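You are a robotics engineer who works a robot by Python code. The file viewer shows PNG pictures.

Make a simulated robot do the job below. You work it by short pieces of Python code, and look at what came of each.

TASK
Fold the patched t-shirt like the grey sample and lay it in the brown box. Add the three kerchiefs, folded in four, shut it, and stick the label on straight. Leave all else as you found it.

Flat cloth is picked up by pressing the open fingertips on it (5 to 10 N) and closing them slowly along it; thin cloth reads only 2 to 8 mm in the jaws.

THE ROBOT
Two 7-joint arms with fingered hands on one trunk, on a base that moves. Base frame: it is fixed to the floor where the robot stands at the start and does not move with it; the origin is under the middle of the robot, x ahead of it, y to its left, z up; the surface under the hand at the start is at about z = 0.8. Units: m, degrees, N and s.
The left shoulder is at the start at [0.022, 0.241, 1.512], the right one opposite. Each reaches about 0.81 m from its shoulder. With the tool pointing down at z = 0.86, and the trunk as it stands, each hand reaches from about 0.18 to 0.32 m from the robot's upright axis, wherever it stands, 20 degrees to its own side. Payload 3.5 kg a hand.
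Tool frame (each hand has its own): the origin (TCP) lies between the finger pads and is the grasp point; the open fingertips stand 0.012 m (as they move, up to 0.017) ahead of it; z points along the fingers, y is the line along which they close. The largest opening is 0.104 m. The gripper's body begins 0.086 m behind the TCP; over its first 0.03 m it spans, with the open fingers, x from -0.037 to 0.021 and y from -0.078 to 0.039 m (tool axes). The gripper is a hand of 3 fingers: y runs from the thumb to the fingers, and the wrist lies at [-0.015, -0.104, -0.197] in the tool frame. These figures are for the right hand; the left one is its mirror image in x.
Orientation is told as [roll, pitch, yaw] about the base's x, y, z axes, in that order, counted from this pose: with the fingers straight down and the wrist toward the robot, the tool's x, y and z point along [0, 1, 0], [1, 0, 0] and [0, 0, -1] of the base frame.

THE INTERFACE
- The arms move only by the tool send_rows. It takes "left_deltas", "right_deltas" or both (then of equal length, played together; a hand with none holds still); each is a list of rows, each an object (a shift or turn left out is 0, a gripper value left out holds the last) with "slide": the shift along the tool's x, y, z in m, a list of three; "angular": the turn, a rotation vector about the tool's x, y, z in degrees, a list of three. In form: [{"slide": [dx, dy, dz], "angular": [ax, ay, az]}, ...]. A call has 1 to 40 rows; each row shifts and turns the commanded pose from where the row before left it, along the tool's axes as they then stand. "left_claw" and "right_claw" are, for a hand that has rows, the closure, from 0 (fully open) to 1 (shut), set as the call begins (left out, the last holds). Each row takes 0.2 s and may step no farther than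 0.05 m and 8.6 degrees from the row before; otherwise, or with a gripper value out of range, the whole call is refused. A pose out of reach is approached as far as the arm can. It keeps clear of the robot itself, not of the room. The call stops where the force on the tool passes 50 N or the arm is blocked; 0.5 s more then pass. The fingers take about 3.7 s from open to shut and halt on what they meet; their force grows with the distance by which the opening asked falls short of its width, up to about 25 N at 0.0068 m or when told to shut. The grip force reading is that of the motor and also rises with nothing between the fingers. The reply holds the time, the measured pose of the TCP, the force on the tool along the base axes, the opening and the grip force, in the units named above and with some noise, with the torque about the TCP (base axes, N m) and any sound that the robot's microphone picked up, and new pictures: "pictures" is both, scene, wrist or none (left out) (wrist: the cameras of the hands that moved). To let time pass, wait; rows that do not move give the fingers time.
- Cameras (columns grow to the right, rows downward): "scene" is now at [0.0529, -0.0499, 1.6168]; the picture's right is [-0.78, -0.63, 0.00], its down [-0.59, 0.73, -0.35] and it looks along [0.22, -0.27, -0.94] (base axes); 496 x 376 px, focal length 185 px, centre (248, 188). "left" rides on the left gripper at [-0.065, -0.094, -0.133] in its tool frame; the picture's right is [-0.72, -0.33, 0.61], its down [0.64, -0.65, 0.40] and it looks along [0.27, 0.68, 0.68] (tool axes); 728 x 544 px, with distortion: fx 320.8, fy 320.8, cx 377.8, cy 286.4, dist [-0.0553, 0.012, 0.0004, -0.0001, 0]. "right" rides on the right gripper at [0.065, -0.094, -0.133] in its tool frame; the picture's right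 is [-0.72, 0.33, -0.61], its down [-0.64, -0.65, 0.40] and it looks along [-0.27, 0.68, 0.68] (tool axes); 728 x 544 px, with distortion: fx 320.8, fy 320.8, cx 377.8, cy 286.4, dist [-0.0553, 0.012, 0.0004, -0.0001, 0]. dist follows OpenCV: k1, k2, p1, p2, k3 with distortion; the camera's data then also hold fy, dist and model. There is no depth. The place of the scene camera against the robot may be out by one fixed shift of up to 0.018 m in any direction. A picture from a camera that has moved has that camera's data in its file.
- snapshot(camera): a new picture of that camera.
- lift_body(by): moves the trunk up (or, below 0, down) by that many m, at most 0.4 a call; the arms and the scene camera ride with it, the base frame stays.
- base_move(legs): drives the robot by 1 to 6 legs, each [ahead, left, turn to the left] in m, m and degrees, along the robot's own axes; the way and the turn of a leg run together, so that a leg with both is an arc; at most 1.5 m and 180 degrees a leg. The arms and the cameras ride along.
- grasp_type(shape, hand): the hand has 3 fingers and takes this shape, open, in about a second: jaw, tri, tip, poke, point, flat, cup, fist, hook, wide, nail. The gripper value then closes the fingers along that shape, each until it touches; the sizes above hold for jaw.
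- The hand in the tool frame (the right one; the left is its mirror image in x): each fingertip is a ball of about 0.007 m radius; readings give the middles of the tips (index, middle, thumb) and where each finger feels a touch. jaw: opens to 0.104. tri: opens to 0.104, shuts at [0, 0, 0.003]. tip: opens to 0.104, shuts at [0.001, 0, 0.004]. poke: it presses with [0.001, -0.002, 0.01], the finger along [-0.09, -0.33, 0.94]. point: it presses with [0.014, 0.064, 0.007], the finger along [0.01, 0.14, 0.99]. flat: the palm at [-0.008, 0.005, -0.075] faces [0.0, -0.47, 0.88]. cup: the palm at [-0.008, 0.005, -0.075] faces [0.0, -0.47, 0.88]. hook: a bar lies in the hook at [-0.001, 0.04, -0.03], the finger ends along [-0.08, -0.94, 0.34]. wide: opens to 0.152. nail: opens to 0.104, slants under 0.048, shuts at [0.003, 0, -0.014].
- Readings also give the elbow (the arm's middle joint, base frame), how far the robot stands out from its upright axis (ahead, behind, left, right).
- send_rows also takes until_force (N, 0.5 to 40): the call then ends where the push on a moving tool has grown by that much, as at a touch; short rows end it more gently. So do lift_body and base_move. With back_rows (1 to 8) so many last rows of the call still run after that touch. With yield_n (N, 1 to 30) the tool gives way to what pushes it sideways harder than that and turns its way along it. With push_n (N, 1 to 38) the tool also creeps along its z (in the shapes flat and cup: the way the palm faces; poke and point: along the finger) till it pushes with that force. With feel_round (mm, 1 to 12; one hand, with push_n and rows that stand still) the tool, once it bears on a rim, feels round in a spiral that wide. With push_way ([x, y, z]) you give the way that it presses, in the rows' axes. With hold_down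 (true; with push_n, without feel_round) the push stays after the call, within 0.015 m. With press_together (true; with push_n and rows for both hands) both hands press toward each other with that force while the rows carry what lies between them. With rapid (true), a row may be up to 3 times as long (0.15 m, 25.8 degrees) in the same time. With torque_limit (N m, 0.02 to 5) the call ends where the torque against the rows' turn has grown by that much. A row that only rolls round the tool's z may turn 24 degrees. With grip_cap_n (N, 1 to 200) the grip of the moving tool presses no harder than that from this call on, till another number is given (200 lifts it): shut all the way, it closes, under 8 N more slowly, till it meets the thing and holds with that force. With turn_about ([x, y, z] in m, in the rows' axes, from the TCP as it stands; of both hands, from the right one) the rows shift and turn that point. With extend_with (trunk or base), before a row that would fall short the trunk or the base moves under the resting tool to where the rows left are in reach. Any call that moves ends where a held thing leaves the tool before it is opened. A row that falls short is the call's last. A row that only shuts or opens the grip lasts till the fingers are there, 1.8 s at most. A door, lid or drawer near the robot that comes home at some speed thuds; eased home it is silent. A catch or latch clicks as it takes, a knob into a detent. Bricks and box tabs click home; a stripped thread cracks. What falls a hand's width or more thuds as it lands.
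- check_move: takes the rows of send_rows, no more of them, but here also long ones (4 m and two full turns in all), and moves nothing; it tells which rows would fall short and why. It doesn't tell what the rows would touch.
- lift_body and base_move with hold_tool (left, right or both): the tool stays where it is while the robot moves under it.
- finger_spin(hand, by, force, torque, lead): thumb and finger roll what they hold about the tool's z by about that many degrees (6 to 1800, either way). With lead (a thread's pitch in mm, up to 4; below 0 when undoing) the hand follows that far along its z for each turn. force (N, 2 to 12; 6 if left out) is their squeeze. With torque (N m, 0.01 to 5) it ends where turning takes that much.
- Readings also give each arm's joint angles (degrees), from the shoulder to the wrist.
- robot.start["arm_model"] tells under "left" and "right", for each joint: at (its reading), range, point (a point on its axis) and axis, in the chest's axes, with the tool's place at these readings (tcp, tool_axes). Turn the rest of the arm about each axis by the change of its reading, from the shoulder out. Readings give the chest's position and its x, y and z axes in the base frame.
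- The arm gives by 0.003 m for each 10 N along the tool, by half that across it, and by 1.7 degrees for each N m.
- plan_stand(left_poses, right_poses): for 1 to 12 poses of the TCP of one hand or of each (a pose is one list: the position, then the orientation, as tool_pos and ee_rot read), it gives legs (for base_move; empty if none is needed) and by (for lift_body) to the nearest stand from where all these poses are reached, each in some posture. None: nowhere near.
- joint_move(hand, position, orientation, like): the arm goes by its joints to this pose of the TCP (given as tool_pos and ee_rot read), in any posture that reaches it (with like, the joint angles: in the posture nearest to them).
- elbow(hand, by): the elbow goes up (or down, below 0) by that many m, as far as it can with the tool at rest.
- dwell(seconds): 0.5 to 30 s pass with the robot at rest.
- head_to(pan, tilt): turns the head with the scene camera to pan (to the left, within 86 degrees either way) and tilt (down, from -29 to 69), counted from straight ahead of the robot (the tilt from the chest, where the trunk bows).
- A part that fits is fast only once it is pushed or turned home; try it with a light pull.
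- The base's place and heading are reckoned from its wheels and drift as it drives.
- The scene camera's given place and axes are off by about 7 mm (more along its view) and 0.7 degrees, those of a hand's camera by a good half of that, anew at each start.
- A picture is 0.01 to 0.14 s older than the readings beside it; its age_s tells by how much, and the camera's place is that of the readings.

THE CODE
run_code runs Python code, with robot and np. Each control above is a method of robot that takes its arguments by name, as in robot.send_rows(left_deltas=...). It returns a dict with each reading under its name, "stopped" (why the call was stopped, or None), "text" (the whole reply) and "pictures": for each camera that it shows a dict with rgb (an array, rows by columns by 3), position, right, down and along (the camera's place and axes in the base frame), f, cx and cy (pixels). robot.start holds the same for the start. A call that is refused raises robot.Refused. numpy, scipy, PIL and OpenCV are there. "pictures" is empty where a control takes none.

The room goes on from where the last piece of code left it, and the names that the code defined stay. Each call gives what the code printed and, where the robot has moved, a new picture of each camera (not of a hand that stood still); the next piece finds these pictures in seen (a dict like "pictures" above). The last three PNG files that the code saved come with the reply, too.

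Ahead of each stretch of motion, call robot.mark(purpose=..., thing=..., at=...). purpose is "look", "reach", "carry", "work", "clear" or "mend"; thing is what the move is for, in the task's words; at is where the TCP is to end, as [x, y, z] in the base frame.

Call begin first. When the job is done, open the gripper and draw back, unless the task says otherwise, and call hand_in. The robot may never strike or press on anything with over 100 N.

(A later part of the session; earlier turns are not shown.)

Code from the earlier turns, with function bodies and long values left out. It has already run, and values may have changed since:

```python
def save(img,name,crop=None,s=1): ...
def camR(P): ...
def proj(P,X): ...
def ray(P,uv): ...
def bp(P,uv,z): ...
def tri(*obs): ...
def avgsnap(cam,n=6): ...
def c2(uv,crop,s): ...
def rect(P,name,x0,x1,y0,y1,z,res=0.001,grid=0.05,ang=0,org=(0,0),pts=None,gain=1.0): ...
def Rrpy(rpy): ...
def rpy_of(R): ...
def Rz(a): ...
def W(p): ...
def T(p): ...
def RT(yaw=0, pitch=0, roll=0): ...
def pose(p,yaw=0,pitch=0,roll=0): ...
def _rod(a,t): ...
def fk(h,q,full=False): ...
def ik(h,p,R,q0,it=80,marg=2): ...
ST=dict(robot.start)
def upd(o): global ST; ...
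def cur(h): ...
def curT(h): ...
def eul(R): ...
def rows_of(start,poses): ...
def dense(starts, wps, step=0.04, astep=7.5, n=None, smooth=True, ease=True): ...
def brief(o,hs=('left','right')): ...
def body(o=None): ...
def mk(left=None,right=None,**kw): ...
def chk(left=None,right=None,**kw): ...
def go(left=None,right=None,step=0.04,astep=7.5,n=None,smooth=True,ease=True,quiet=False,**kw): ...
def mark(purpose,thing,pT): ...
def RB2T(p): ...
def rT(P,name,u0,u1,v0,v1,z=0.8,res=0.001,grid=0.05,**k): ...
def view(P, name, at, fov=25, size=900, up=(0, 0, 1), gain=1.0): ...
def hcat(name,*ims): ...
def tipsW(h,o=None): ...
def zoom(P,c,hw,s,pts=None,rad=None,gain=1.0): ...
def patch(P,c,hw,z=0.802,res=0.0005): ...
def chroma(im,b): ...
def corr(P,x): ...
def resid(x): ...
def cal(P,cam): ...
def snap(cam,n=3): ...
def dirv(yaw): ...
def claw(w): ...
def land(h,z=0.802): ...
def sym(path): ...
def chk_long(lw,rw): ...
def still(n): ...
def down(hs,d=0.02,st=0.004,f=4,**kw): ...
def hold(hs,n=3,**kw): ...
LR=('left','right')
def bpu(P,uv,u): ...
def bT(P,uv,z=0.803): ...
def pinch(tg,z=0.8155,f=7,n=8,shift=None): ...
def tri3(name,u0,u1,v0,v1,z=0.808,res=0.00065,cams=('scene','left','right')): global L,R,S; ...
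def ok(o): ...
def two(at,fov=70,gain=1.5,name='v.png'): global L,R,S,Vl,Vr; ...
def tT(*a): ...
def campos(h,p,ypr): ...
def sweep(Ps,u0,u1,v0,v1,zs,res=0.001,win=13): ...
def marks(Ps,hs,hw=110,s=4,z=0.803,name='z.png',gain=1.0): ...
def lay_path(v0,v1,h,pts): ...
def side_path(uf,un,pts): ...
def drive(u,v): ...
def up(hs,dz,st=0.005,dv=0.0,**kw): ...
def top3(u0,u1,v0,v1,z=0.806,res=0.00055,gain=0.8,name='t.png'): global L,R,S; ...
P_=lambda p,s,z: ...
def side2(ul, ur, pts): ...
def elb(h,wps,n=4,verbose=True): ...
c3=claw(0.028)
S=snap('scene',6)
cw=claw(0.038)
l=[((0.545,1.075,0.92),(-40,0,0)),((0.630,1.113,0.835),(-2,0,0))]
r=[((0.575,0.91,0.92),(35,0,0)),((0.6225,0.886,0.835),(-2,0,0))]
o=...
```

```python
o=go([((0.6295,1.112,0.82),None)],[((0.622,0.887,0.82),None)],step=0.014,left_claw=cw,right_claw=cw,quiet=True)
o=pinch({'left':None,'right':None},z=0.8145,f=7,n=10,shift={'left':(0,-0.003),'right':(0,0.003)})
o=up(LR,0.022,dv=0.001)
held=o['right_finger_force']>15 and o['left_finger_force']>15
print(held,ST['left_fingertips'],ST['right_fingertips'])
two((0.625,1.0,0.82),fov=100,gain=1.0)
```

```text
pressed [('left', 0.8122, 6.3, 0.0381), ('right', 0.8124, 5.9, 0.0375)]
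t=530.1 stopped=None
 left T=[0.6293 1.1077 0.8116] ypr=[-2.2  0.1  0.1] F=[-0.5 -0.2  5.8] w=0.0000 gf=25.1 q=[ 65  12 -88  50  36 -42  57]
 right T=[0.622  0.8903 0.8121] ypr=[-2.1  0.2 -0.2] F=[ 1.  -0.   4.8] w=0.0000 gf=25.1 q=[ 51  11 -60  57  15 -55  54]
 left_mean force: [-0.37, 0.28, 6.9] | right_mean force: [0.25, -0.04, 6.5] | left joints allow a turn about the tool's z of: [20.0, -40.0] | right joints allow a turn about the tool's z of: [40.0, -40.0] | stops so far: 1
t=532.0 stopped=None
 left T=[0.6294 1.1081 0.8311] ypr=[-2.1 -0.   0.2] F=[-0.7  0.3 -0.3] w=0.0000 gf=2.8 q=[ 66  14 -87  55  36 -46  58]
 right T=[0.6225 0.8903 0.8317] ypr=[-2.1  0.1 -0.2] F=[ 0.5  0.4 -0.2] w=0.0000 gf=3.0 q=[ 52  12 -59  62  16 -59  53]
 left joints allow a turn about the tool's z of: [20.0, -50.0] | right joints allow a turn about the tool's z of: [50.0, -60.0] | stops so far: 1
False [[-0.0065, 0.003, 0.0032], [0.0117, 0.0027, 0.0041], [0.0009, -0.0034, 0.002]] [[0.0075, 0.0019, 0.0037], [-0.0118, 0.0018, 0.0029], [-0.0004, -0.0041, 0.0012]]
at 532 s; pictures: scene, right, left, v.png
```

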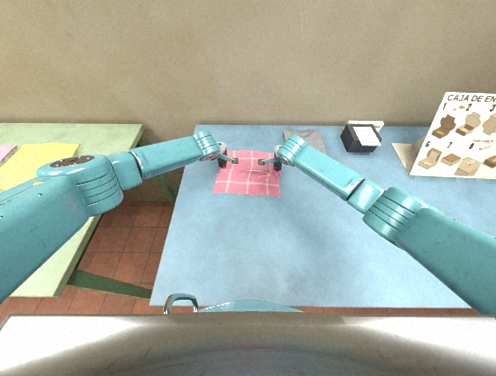

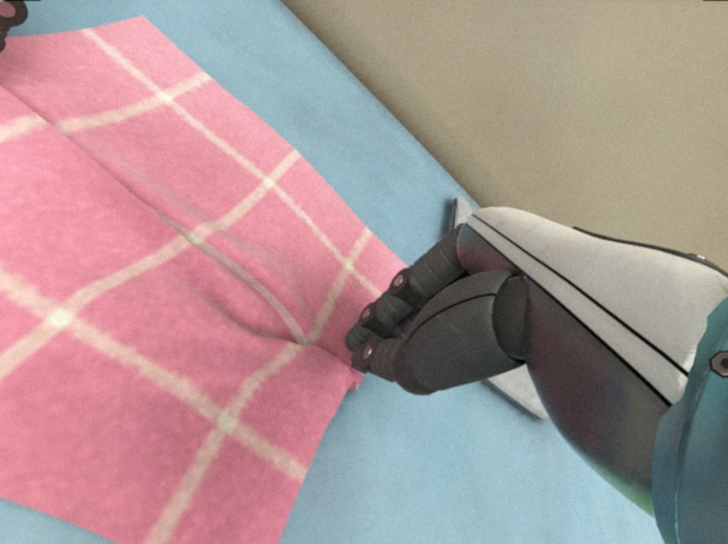

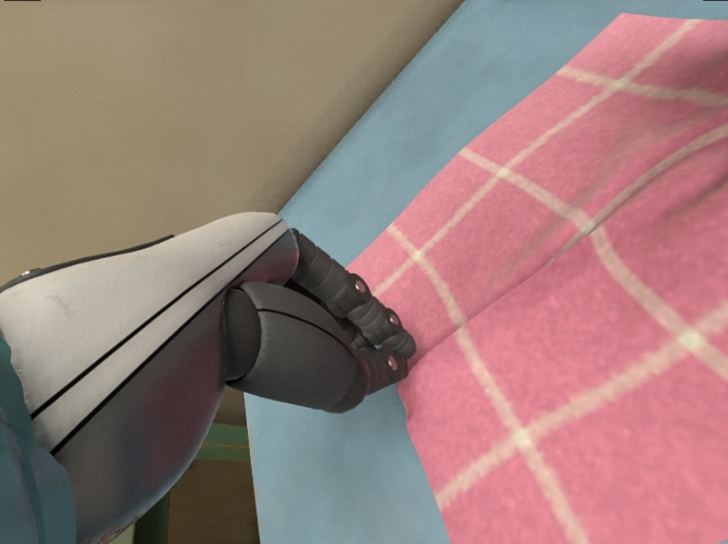

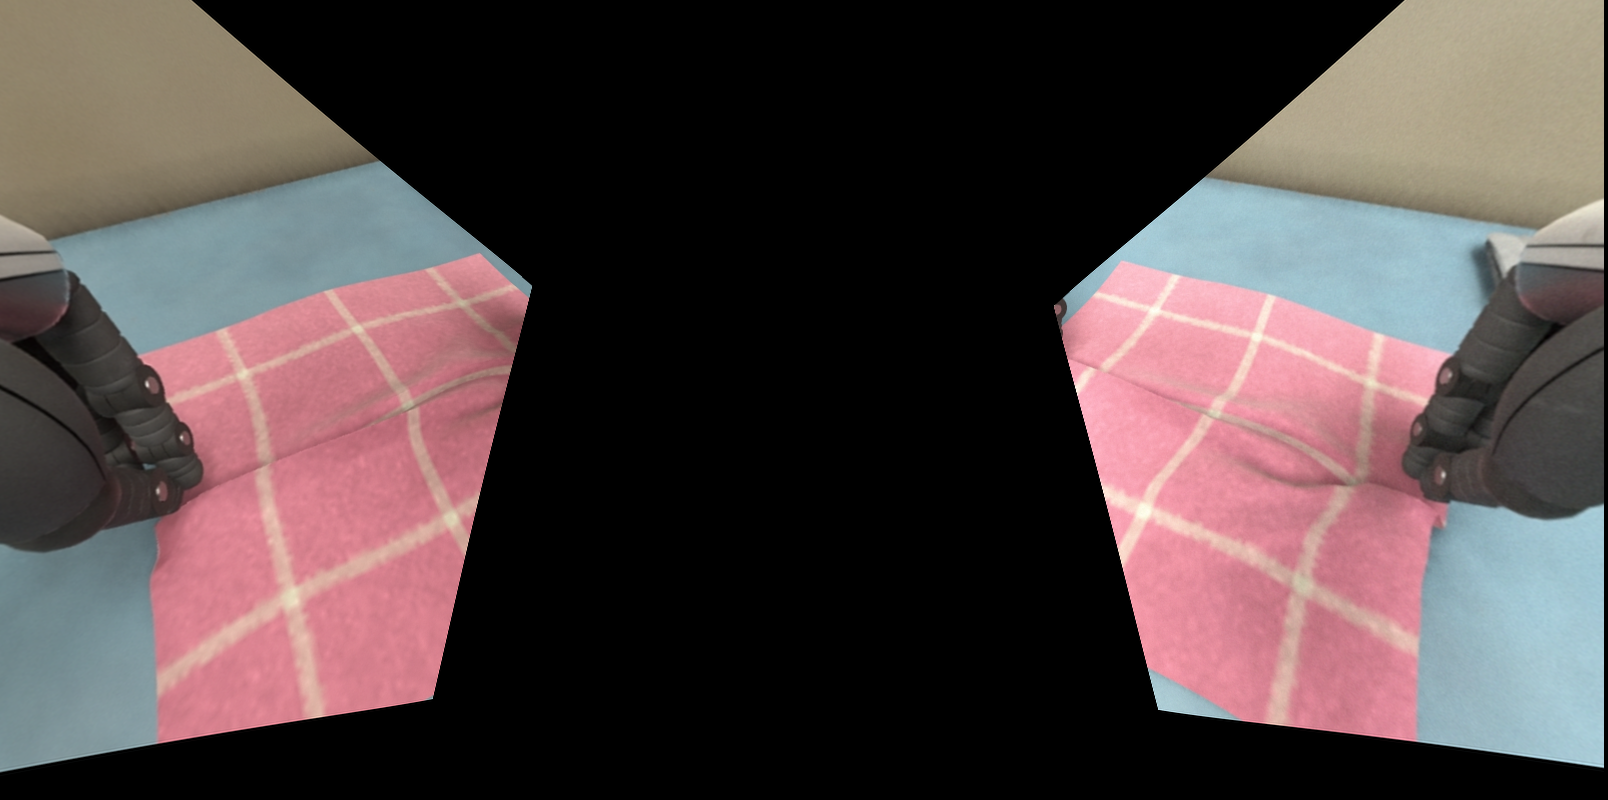

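```python
L=snap('left',5);R=snap('right',5);S=snap('scene',8)
top3(0.48,0.78,0.84,1.16,z=0.804,res=0.00052,gain=1.0)
V1=view(L,None,(0.622,1.09,0.808),fov=34,size=800,gain=1.3);V2=view(R,None,(0.618,0.905,0.808),fov=34,size=800,gain=1.1); hcat('v.png',V1,V2)
us,vs,Z,C=sweep([L,R],0.58,0.68,0.90,1.10,np.arange(0.796,0.83,0.001),win=5)
print('v',np.round(vs[3::15],3))
for i in range(3,len(us),5): print(round(us[i],3),np.where(C[i,3::15]>0.5,np.round((Z[i,3::15]-0.801)*1000),-9).astype(int))
```

```text
v [1.097 1.082 1.067 1.052 1.037 1.022 1.007 0.992 0.977 0.962 0.947 0.932 0.917 0.902]
0.677 [ 2 18  2  2 18  2  1  2 24 18 15 11  1  8]
0.672 [ 2 28  2  2  2  1  2  2 26  2 22 12  2 18]
0.667 [ 2  1  2  1  1  2  2  2 27  3 24  0  1 22]
0.662 [ 2  2  2  2  2  2  2  2  1  2  3  1  2 27]
0.657 [ 0  1  2  2  2  2  2  2  2 -9  4 28  2  2]
0.652 [ 1  2  2  3  2  2  1  2  2 -9  7 -9  4 -9]
0.647 [ 2  2  2  2  3  3  1  3  4 -5  8  5  5 28]
0.642 [-9  3  3  3 -5  4  2  5  8 -3 -3  6  5 22]
0.637 [-9  1  3 -4 -5 -5  3  9 11 11 -2  9  9 -9]
0.632 [11 23  3  2  4  0  8 11 -3 -5  9 -1 -9  2]
0.627 [14 28  5 14  9  5  8  9  5  5 10  1 -9 -9]
0.622 [-9 -9 -9 20 14  9 10  9  8  8  9  7 -9 -9]
0.617 [-9 -9 -9  5  7  5  8 11 11 -3  5 -9 -9 -9]
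0.612 [-9 19 -9  3  2  2  4  5 20  8 11 -1 -9 -9]
0.607 [-9 25 -9  1  2  2  3  4  6 -1 13  3 -9 -9]
0.602 [-9 -9  9 -9  2  2  2  5 24 28 12 11 -9 -9]
0.597 [-9 -9  8 -9  2  2  3  8 24 -4 17 -9 -9 -9]
0.592 [-9 -9 -9 -9 -9  3  4  8 -9 -3 -9 -9 -9 -9]
0.587 [-9 -9 -9 -9 -9  3  5  9 -9 -4 -9 -9 -9 -9]
0.582 [-9 -9 -9 -9 -9  3  6  9 20 -1 -9 -9 -9 -9]
at 532 s; pictures: t.png, v.png
```

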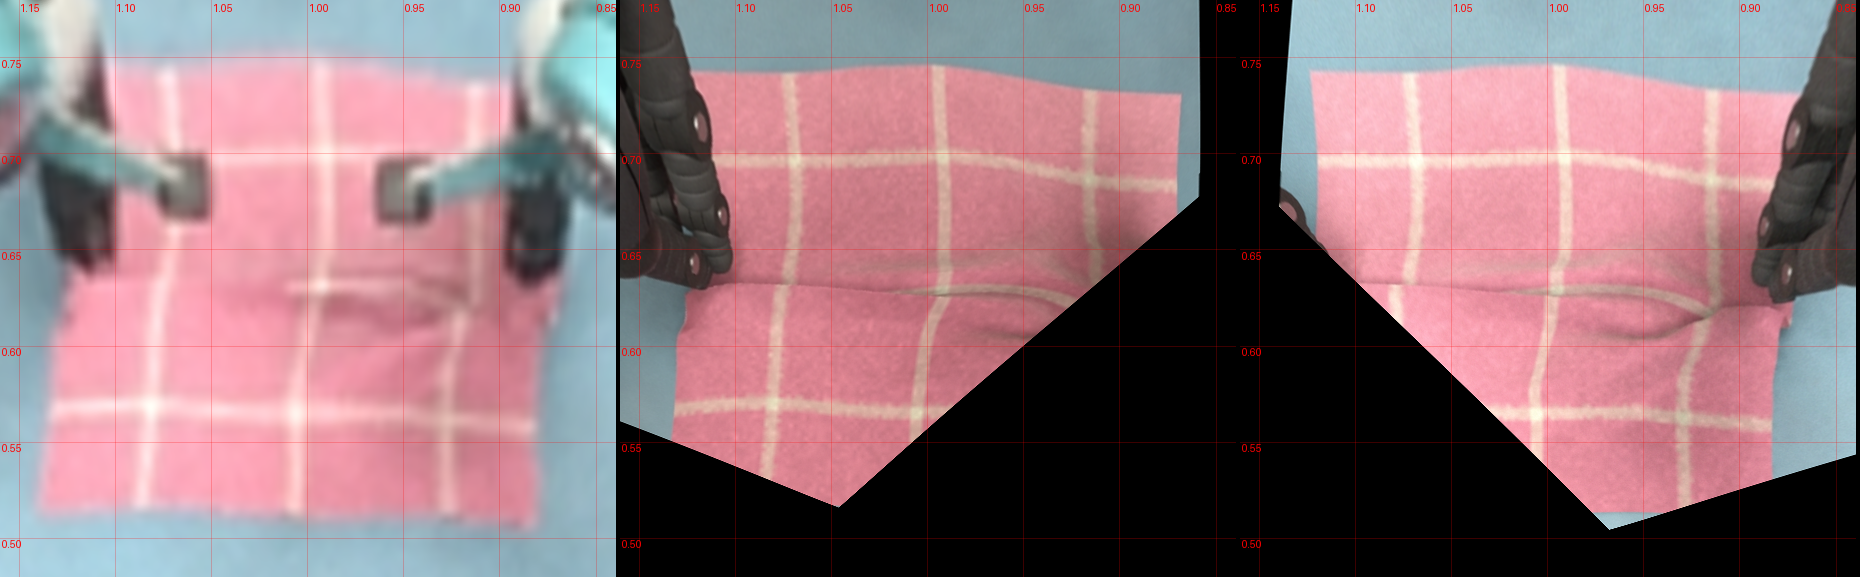

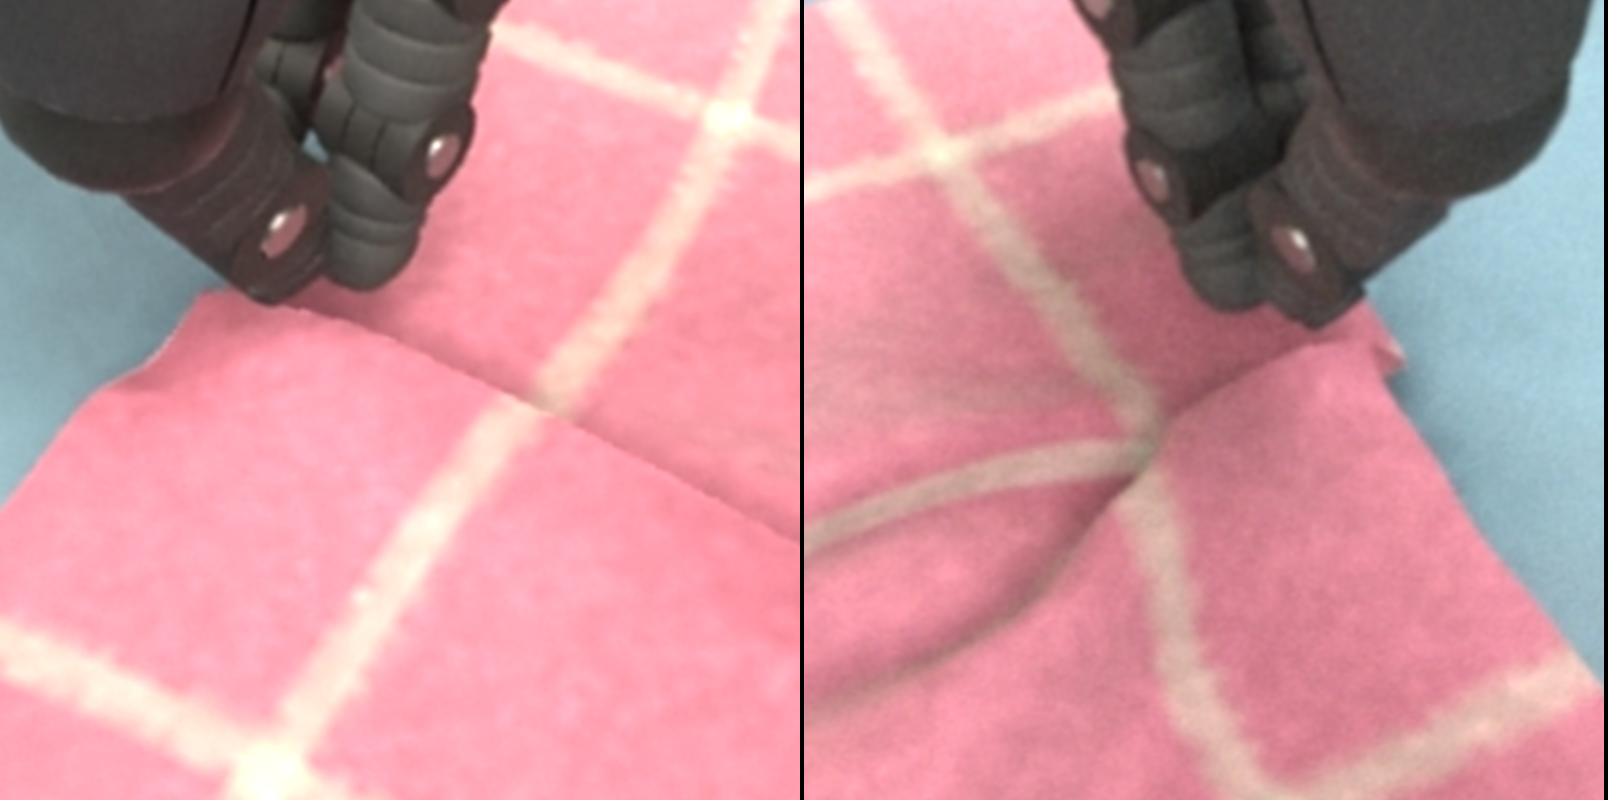

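```python
mark('mend','pink kerchief',(0.633,1.107,0.813))
cw=claw(0.04)
o=go([((0.634,1.106,0.834),None)],[((0.624,0.896,0.834),None)],n=7,left_claw=cw,right_claw=cw)
o=pinch({'left':(0.634,1.106),'right':(0.624,0.896)},z=0.8145,f=7,n=10,shift={'left':(0,-0.002),'right':(0,0.002)})
o=up(LR,0.022,dv=0.0005)
print(ST['left_fingertips'],ST['right_fingertips'])
top3(0.48,0.78,0.84,1.16,z=0.804,res=0.00052,gain=1.0)
Vl=view(L,None,(0.628,1.0,0.82),fov=100,size=800);Vr=view(R,None,(0.628,1.0,0.82),fov=100,size=800); hcat('v.png',Vl,Vr)
```

```text
t=534.5 stopped=None
 left T=[0.6337 1.1061 0.8336] ypr=[-2.1 -0.   0.1] F=[-0.4 -0.2  0. ] w=0.0403 gf=0.0 q=[ 66  13 -87  53  37 -46  57]
 right T=[0.6235 0.8963 0.834 ] ypr=[-2.1  0.1 -0.2] F=[0.6 0.1 0.3] w=0.0400 gf=0.0 q=[ 52  12 -59  61  16 -60  53]
 left joints allow a turn about the tool's z of: [20.0, -40.0] | right joints allow a turn about the tool's z of: [50.0, -60.0] | stops so far: 1
pressed [('left', 0.812, 4.6, 0.0414), ('right', 0.8121, 6.5, 0.0409)]
t=539.4 stopped=None
 left T=[0.6347 1.1029 0.8135] ypr=[-2.1  0.2  0.1] F=[-1.8  0.4  9. ] w=0.0000 gf=24.7 q=[ 65  10 -87  46  37 -42  55]
 right T=[0.6244 0.8985 0.8131] ypr=[-2.   0.3  0. ] F=[ 0.  -0.3  7.4] w=0.0000 gf=25.3 q=[ 51   9 -59  55  14 -55  53]
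 left_mean force: [-0.77, 0.53, 7.26] | right_mean force: [-0.55, 0.22, 7.14] | left joints allow a turn about the tool's z of: [20.0, -30.0] | right joints allow a turn about the tool's z of: [40.0, -40.0] | stops so far: 1
t=541.4 stopped=None
 left T=[0.6342 1.1035 0.8315] ypr=[-2.1 -0.   0.2] F=[-0.7 -0.4  0.2] w=0.0000 gf=25.7 q=[ 66  12 -86  52  37 -46  56]
 right T=[0.6236 0.8984 0.8313] ypr=[-2.1  0.1 -0.1] F=[0.3 0.3 0.2] w=0.0000 gf=25.5 q=[ 52  11 -58  60  15 -59  53]
 left joints allow a turn about the tool's z of: [20.0, -40.0] | right joints allow a turn about the tool's z of: [50.0, -60.0] | stops so far: 1
[[-0.0062, 0.0042, 0.0034], [0.0084, 0.0018, 0.0051], [-0.0004, -0.0117, 0.0039]] [[0.0067, 0.0024, 0.0042], [-0.0112, 0.0014, 0.0059], [0.0002, -0.0124, 0.0039]]
at 548 s; pictures: scene, right, left, t.png, v.png
```

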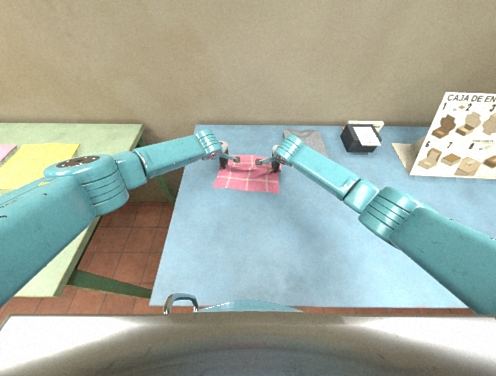

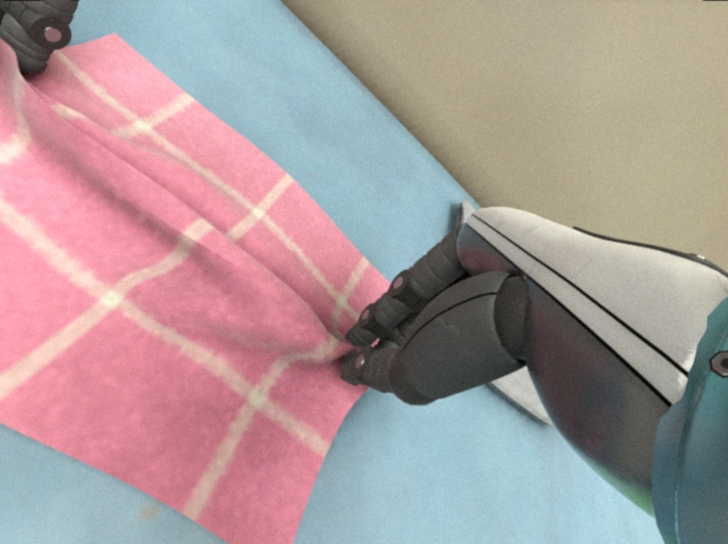

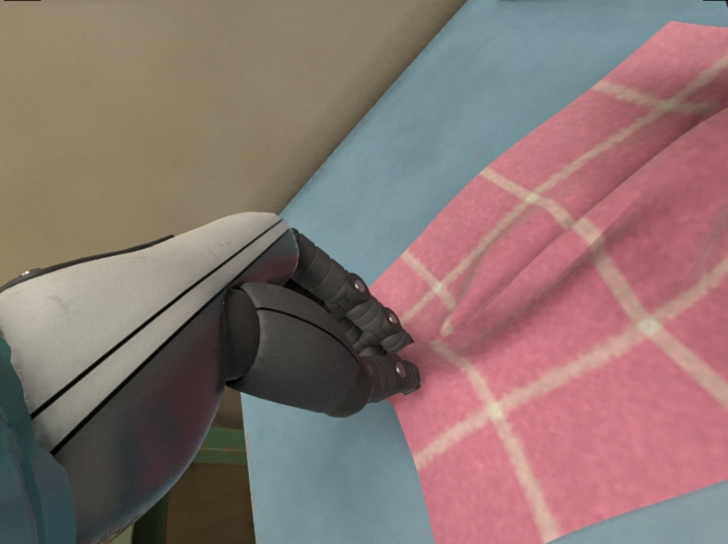

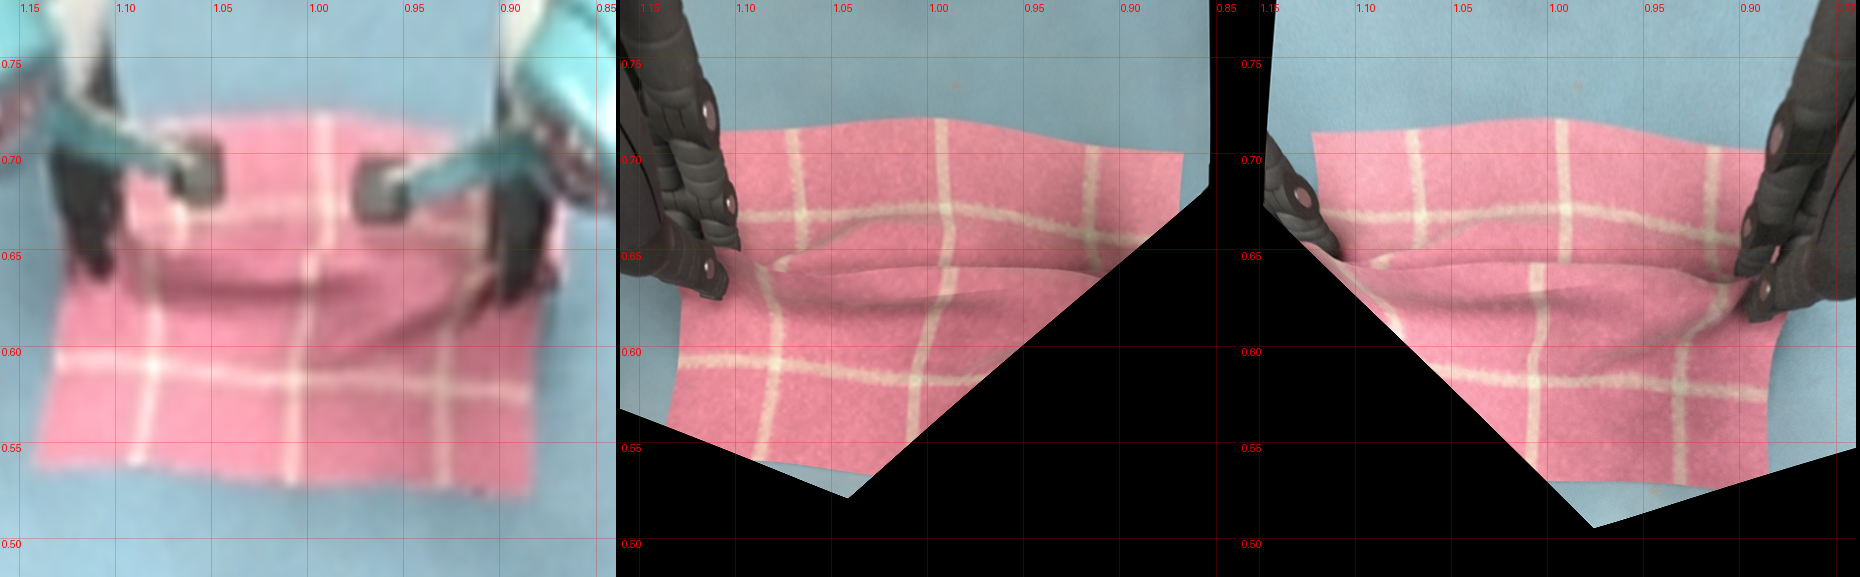

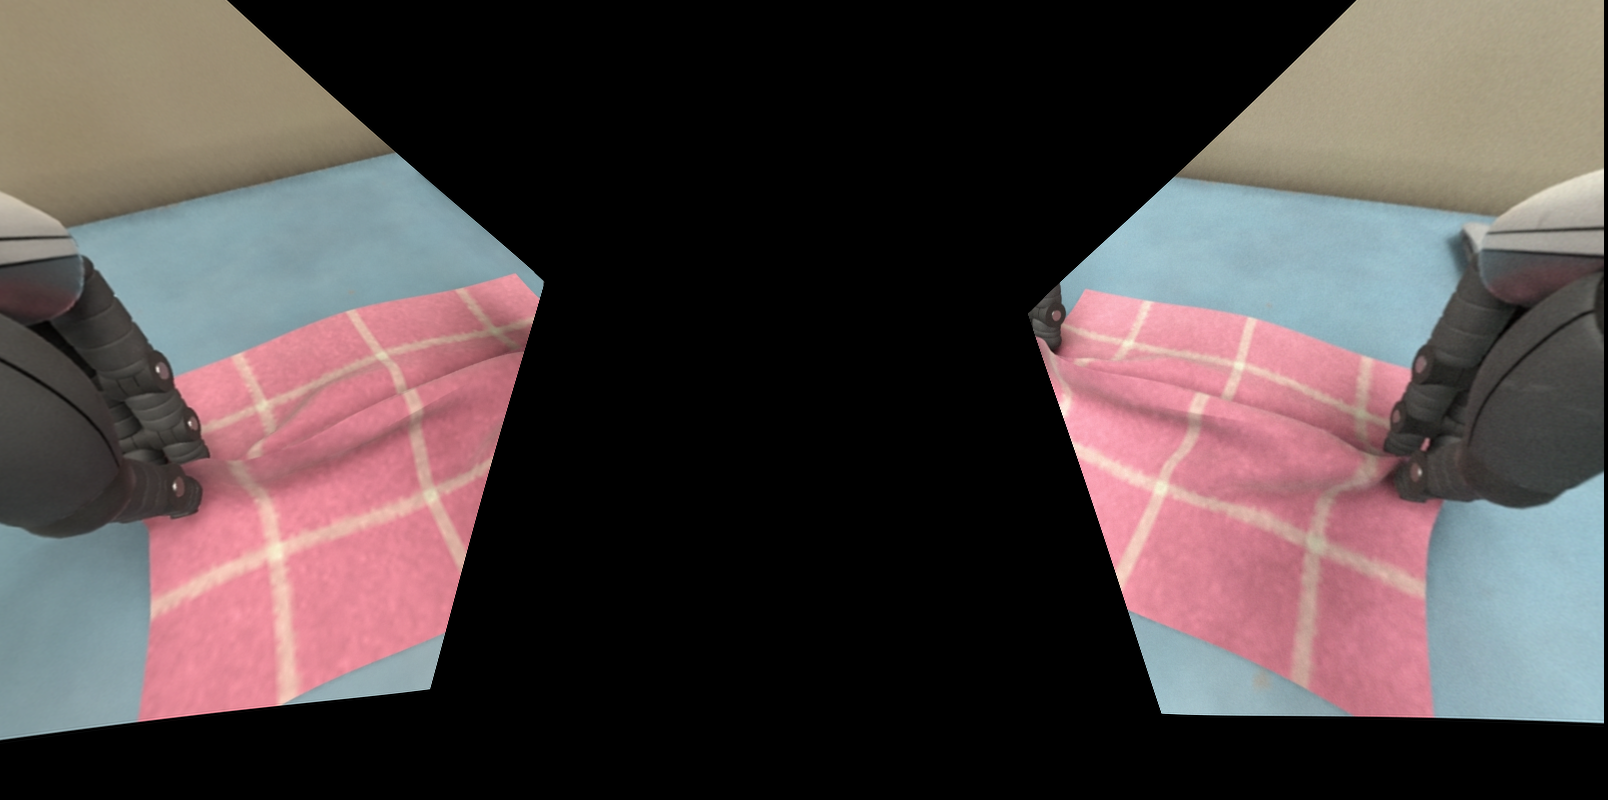

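```python
mark('work','pink kerchief',(0.53,1.10,0.96))
vc=1.001
l,r=sym([(0.625,0.1025,0.88,-1,0,0),(0.595,0.1025,0.94,0,0,0),(0.53,0.1025,0.958,0,2,0)])
o=go(l,r,step=0.018,left_claw=1,right_claw=1)
two((0.53,1.0,0.89),fov=95,gain=1.1)
Vs=view(S,'t.png',(0.53,1.0,0.89),fov=36,size=800,gain=1.0)
```

```text
t=551.8 stopped=None
 left T=[0.5301 1.1038 0.9577] ypr=[ 0.2  2.2 -0.3] F=[ 0.2 -0.5  0.3] w=0.0000 gf=25.1 q=[ 72  32 -84 105  32 -76  76]
 right T=[0.5307 0.8977 0.9571] ypr=[0.1 1.7 0.1] F=[ 0.7  0.3 -0.1] w=0.0000 gf=25.1 q=[ 49  25 -56 106  18 -89  58]
 left joints allow a turn about the tool's z of: [140.0, -130.0] | right joints allow a turn about the tool's z of: [40.0, -150.0] | stops so far: 1
at 557 s; pictures: scene, right, left, v.png, t.png
```

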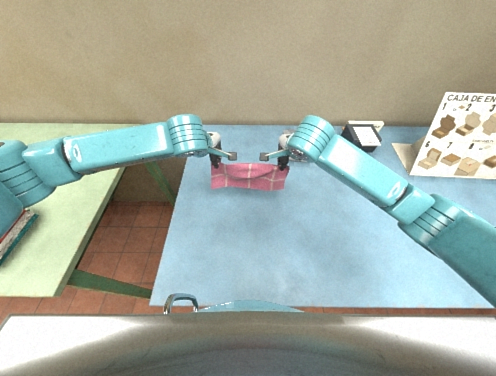

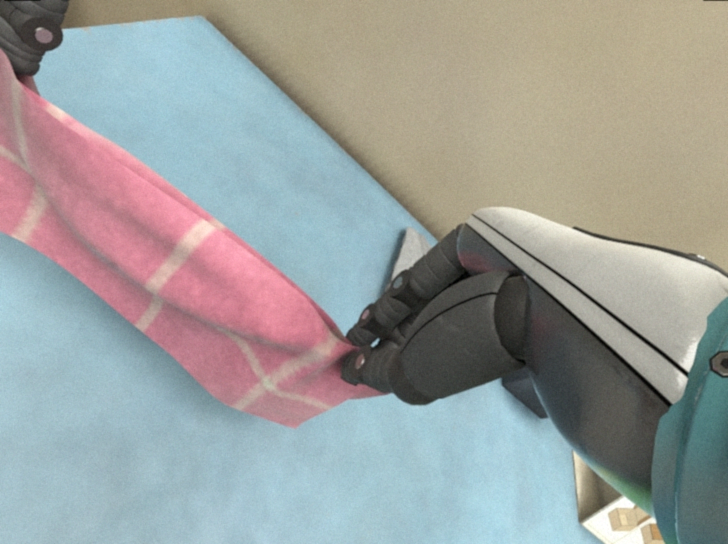

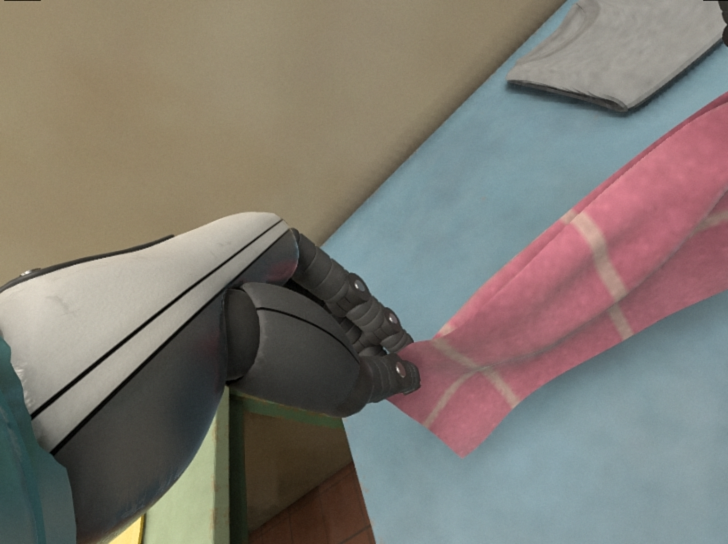

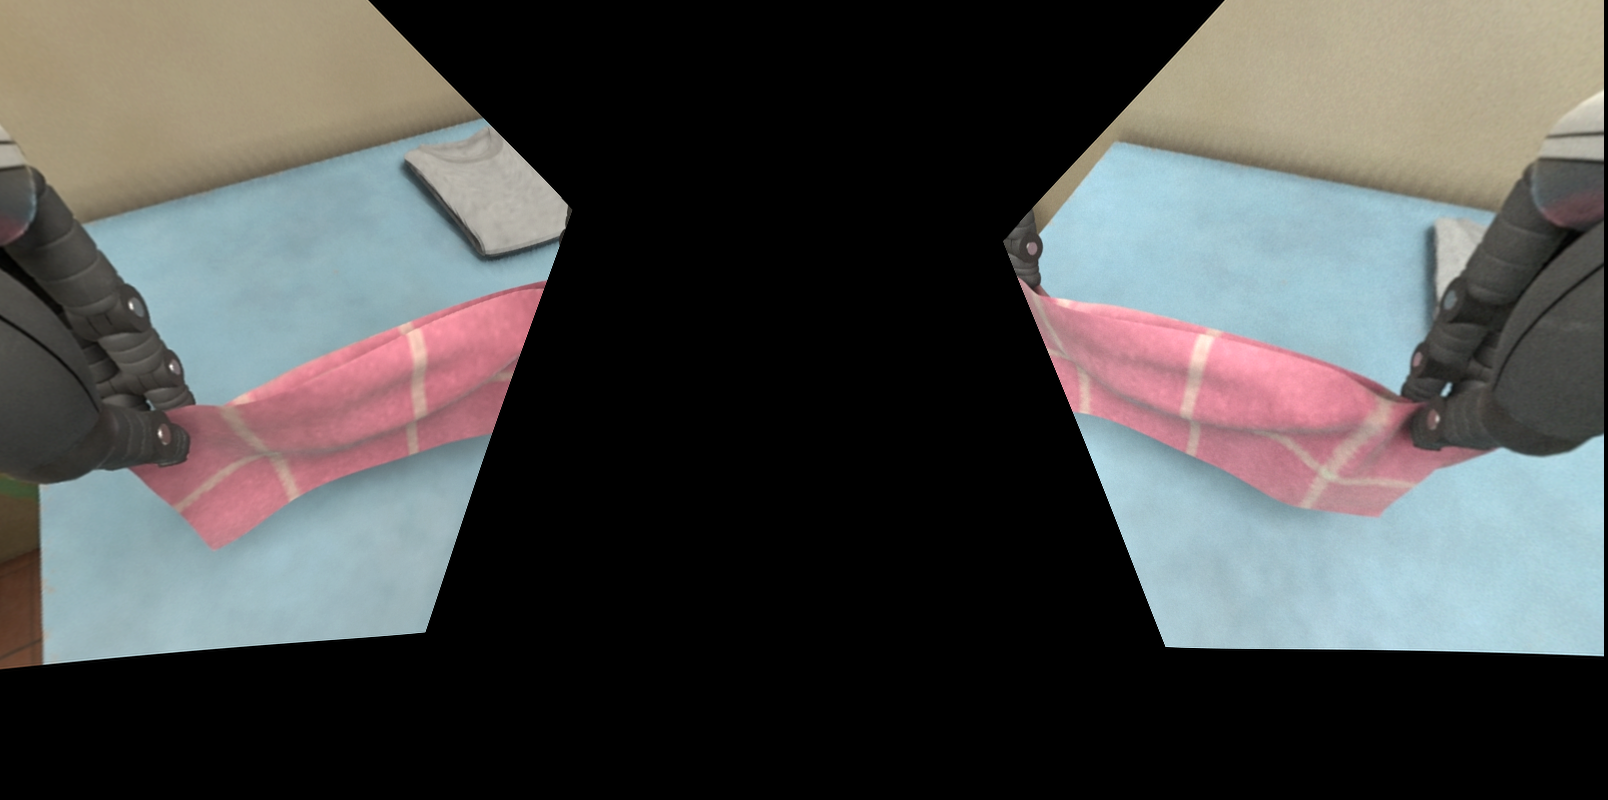

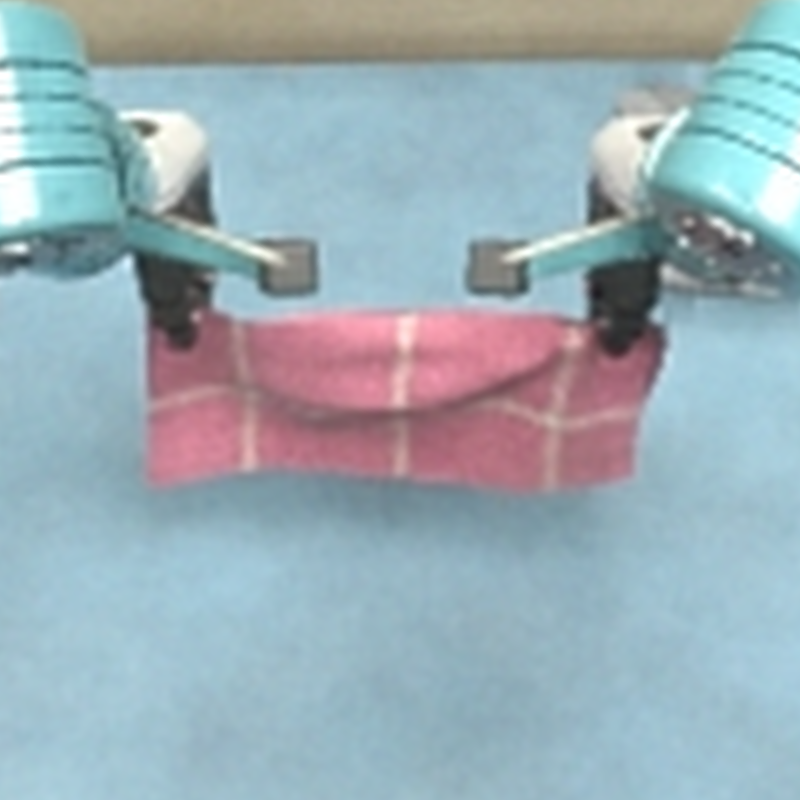

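```python
print('near L',tT((Vl,(214,549)),(Vs,(150,487))),'near R',tT((Vr,(577,516)),(Vs,(633,478))))
print('mid bottom',tT((Vl,(413,453)),(Vr,(388,456)),(Vs,(401,475))),'mid top',tT((Vl,(412,328)),(Vr,(404,333))))
print('line L',tT((Vl,(174,510)),(Vs,(149,410))),'line R',tT((Vr,(612,486)),(Vs,(641,412))))
L=snap('left',4);R=snap('right',4);S=snap('scene',8)
V1=view(R,None,(0.54,0.88,0.91),fov=50,size=800,gain=1.2);V2=view(S,None,(0.54,0.90,0.91),fov=14,size=800,gain=1.1); hcat('v.png',V1,V2)
```

```text
near L (array([0.5002, 1.1334, 0.8505]), [array([ 0.9, -0. ]), array([-0.8, -0.5])]) near R (array([0.5105, 0.8743, 0.85  ]), [array([-0.4,  0.1]), array([ 0.4, -0.2])])
mid bottom (array([0.5065, 0.9997, 0.8544]), [array([1.4, 0.4]), array([ 0.3, -1.7]), array([-1.2,  1.1])]) mid top (array([0.5254, 0.9964, 0.9622]), [array([0.1, 0.5]), array([ 0.2, -0.5])])
line L (array([0.5119, 1.1272, 0.9026]), [array([1.2, 0.2]), array([-0.8, -0.7])]) line R (array([0.515 , 0.8779, 0.9011]), [array([ 0.8, -0.3]), array([-0.6,  0.6])])
at 573 s; pictures: v.png
```

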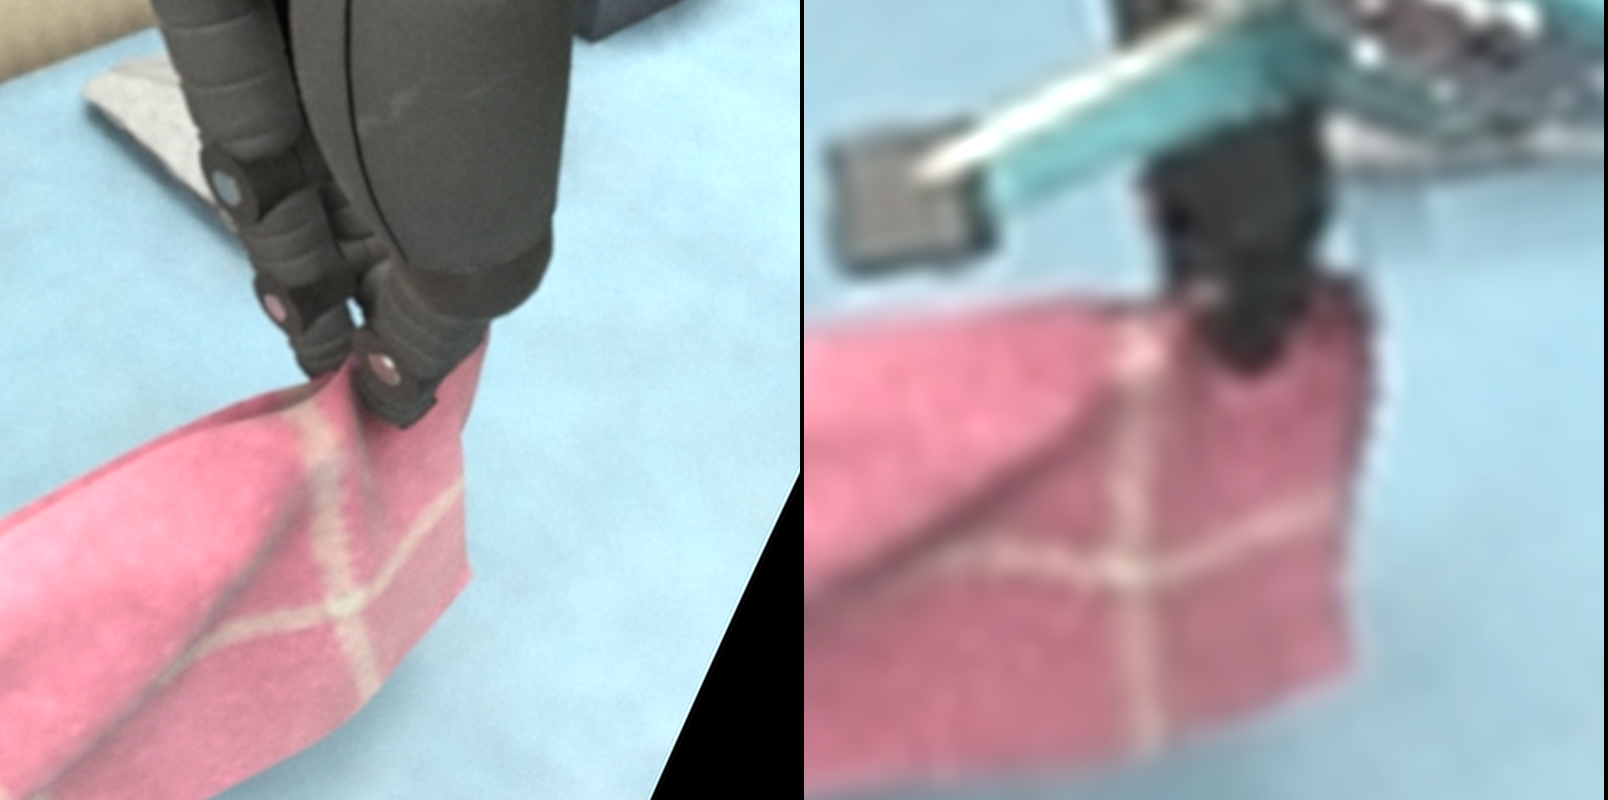

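```python
mark('work','pink kerchief',(0.52,1.09,0.824))
l,r=lay_path(1.001,0.99,0.1028,[(0.5,0.45,0.958,3),(1,0.38,0.942,5),(1,0.392,0.912,3),(1,0.445,0.87,-6),(1,0.495,0.836,-14),(1,0.522,0.824,-16)])
o=chk(l,r,step=0.016)
if ok(o): o=go(l,r,step=0.016,left_claw=1,right_claw=1)
top3(0.36,0.60,0.82,1.16,z=0.806,gain=1.0)
```

```text
22 rows: every row is in reach
left fingertips at the last pose, as now bent (base frame): [[0.917, 0.784, 0.819], [0.921, 0.8, 0.818], [0.906, 0.795, 0.823]]
right fingertips at the last pose, as now bent (base frame): [[0.838, 0.608, 0.82], [0.83, 0.592, 0.82], [0.823, 0.607, 0.824]]
t=579.6 stopped=None
 left T=[0.5217 1.0929 0.8245] ypr=[ -0.2 -16.3  -0.1] F=[-1.4 -1.2  1.2] w=0.0000 gf=25.2 q=[ 65  20 -88  75  46 -64  62]
 right T=[0.5223 0.8876 0.8251] ypr=[ -0.1 -15.9  -0.1] F=[ 0.1 -0.1  0.1] w=0.0000 gf=25.8 q=[ 47  19 -59  79  28 -77  51]
 left joints allow a turn about the tool's z of: [80.0, -70.0] | right joints allow a turn about the tool's z of: [70.0, -80.0] | stops so far: 1
at 586 s; pictures: scene, right, left, t.png
```

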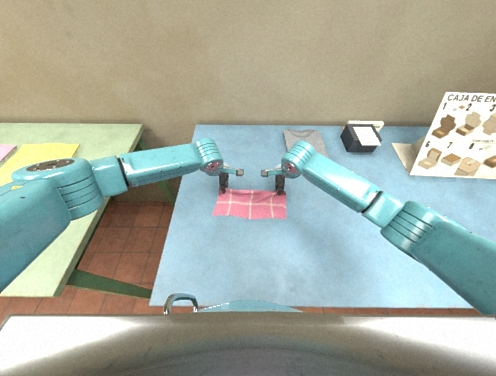

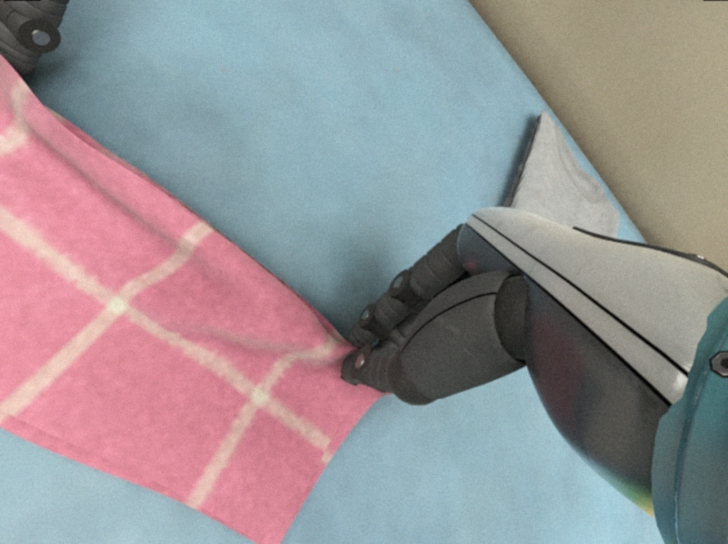

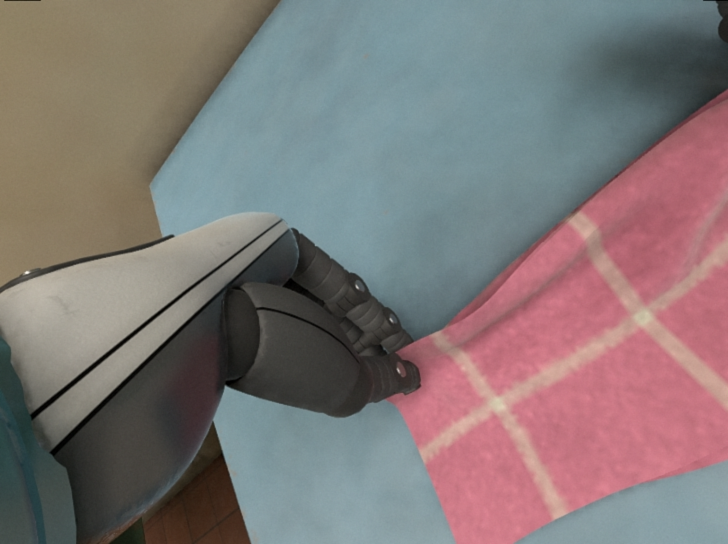

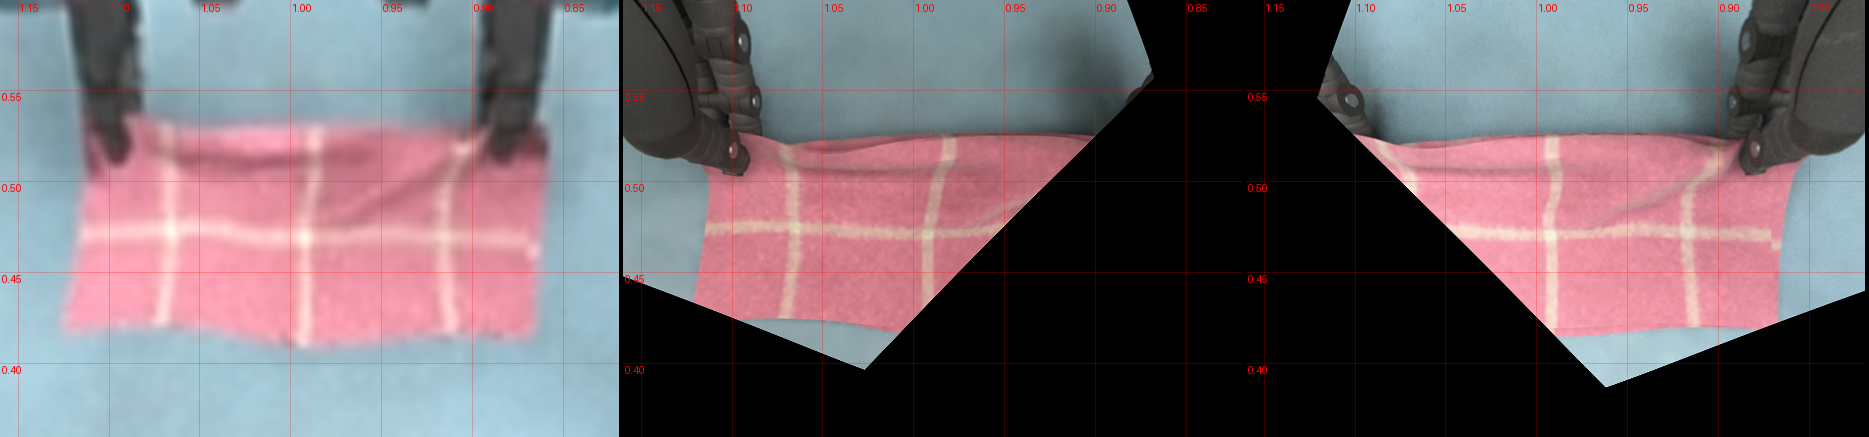

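```python
mark('clear','pink kerchief',(0.555,1.093,0.83))
cw=claw(0.038)
o=go([((0.541,1.093,0.8255),(0,-6,0))],[((0.541,0.8876,0.8255),(0,-6,0))],n=6,left_claw=cw,right_claw=cw)
mark('reach','pink kerchief',(0.44,0.992,0.845))
l=[((0.562,1.093,0.827),(0,0,0)),((0.555,1.09,0.868),(-12,0,0)),((0.48,1.05,0.88),(-55,0,0)),((0.44,0.992,0.85),(-90,0,0))]
r=[((0.562,0.8876,0.827),(0,0,0)),((0.562,0.892,0.868),(12,0,0)),((0.54,0.94,0.88),(55,0,0)),((0.522,0.992,0.85),(90,0,0))]
o=chk(l+[((0.44,0.992,0.812),None)],r+[((0.522,0.992,0.812),None)],step=0.022)
if ok(o): o=go(l,r,step=0.022,left_claw=cw,right_claw=cw)
top3(0.38,0.60,0.82,1.16,z=0.806,gain=1.0)
```

```text
t=588.6 stopped=None
 left T=[0.5407 1.0931 0.8249] ypr=[ 0.3 -5.9  0.3] F=[-1.   0.   0.9] w=0.0389 gf=0.0 q=[ 64  22 -90  79  32 -61  71]
 right T=[0.5408 0.8872 0.8248] ypr=[-0.  -5.9  0.2] F=[0.2 0.3 0.7] w=0.0367 gf=0.1 q=[ 45  21 -61  83  19 -70  56]
 left joints allow a turn about the tool's z of: [40.0, -70.0] | right joints allow a turn about the tool's z of: [80.0, -90.0] | stops so far: 1
16 rows: every row is in reach
left fingertips at the last pose, as now bent (base frame): [[0.786, 0.71, 0.808], [0.801, 0.704, 0.808], [0.813, 0.756, 0.809]]
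right fingertips at the last pose, as now bent (base frame): [[0.881, 0.724, 0.808], [0.897, 0.717, 0.808], [0.866, 0.673, 0.809]]
t=592.2 stopped=None
 left T=[0.4395 0.9925 0.8502] ypr=[-90.1   0.1  -0.2] F=[ 0.4 -0.2  1.4] w=0.0389 gf=0.0 q=[  74   20 -102   81   98  -37  -43]
 right T=[0.5217 0.9914 0.8501] ypr=[90.1 -0.2 -0.1] F=[0.6 0.1 0.5] w=0.0370 gf=0.1 q=[ 60  12 -69  57  86 -58 -58]
 left joints allow a turn about the tool's z of: [70.0, -10.0] | right joints allow a turn about the tool's z of: [90.0, -20.0] | stops so far: 1
at 592 s; pictures: scene, right, left, t.png
```

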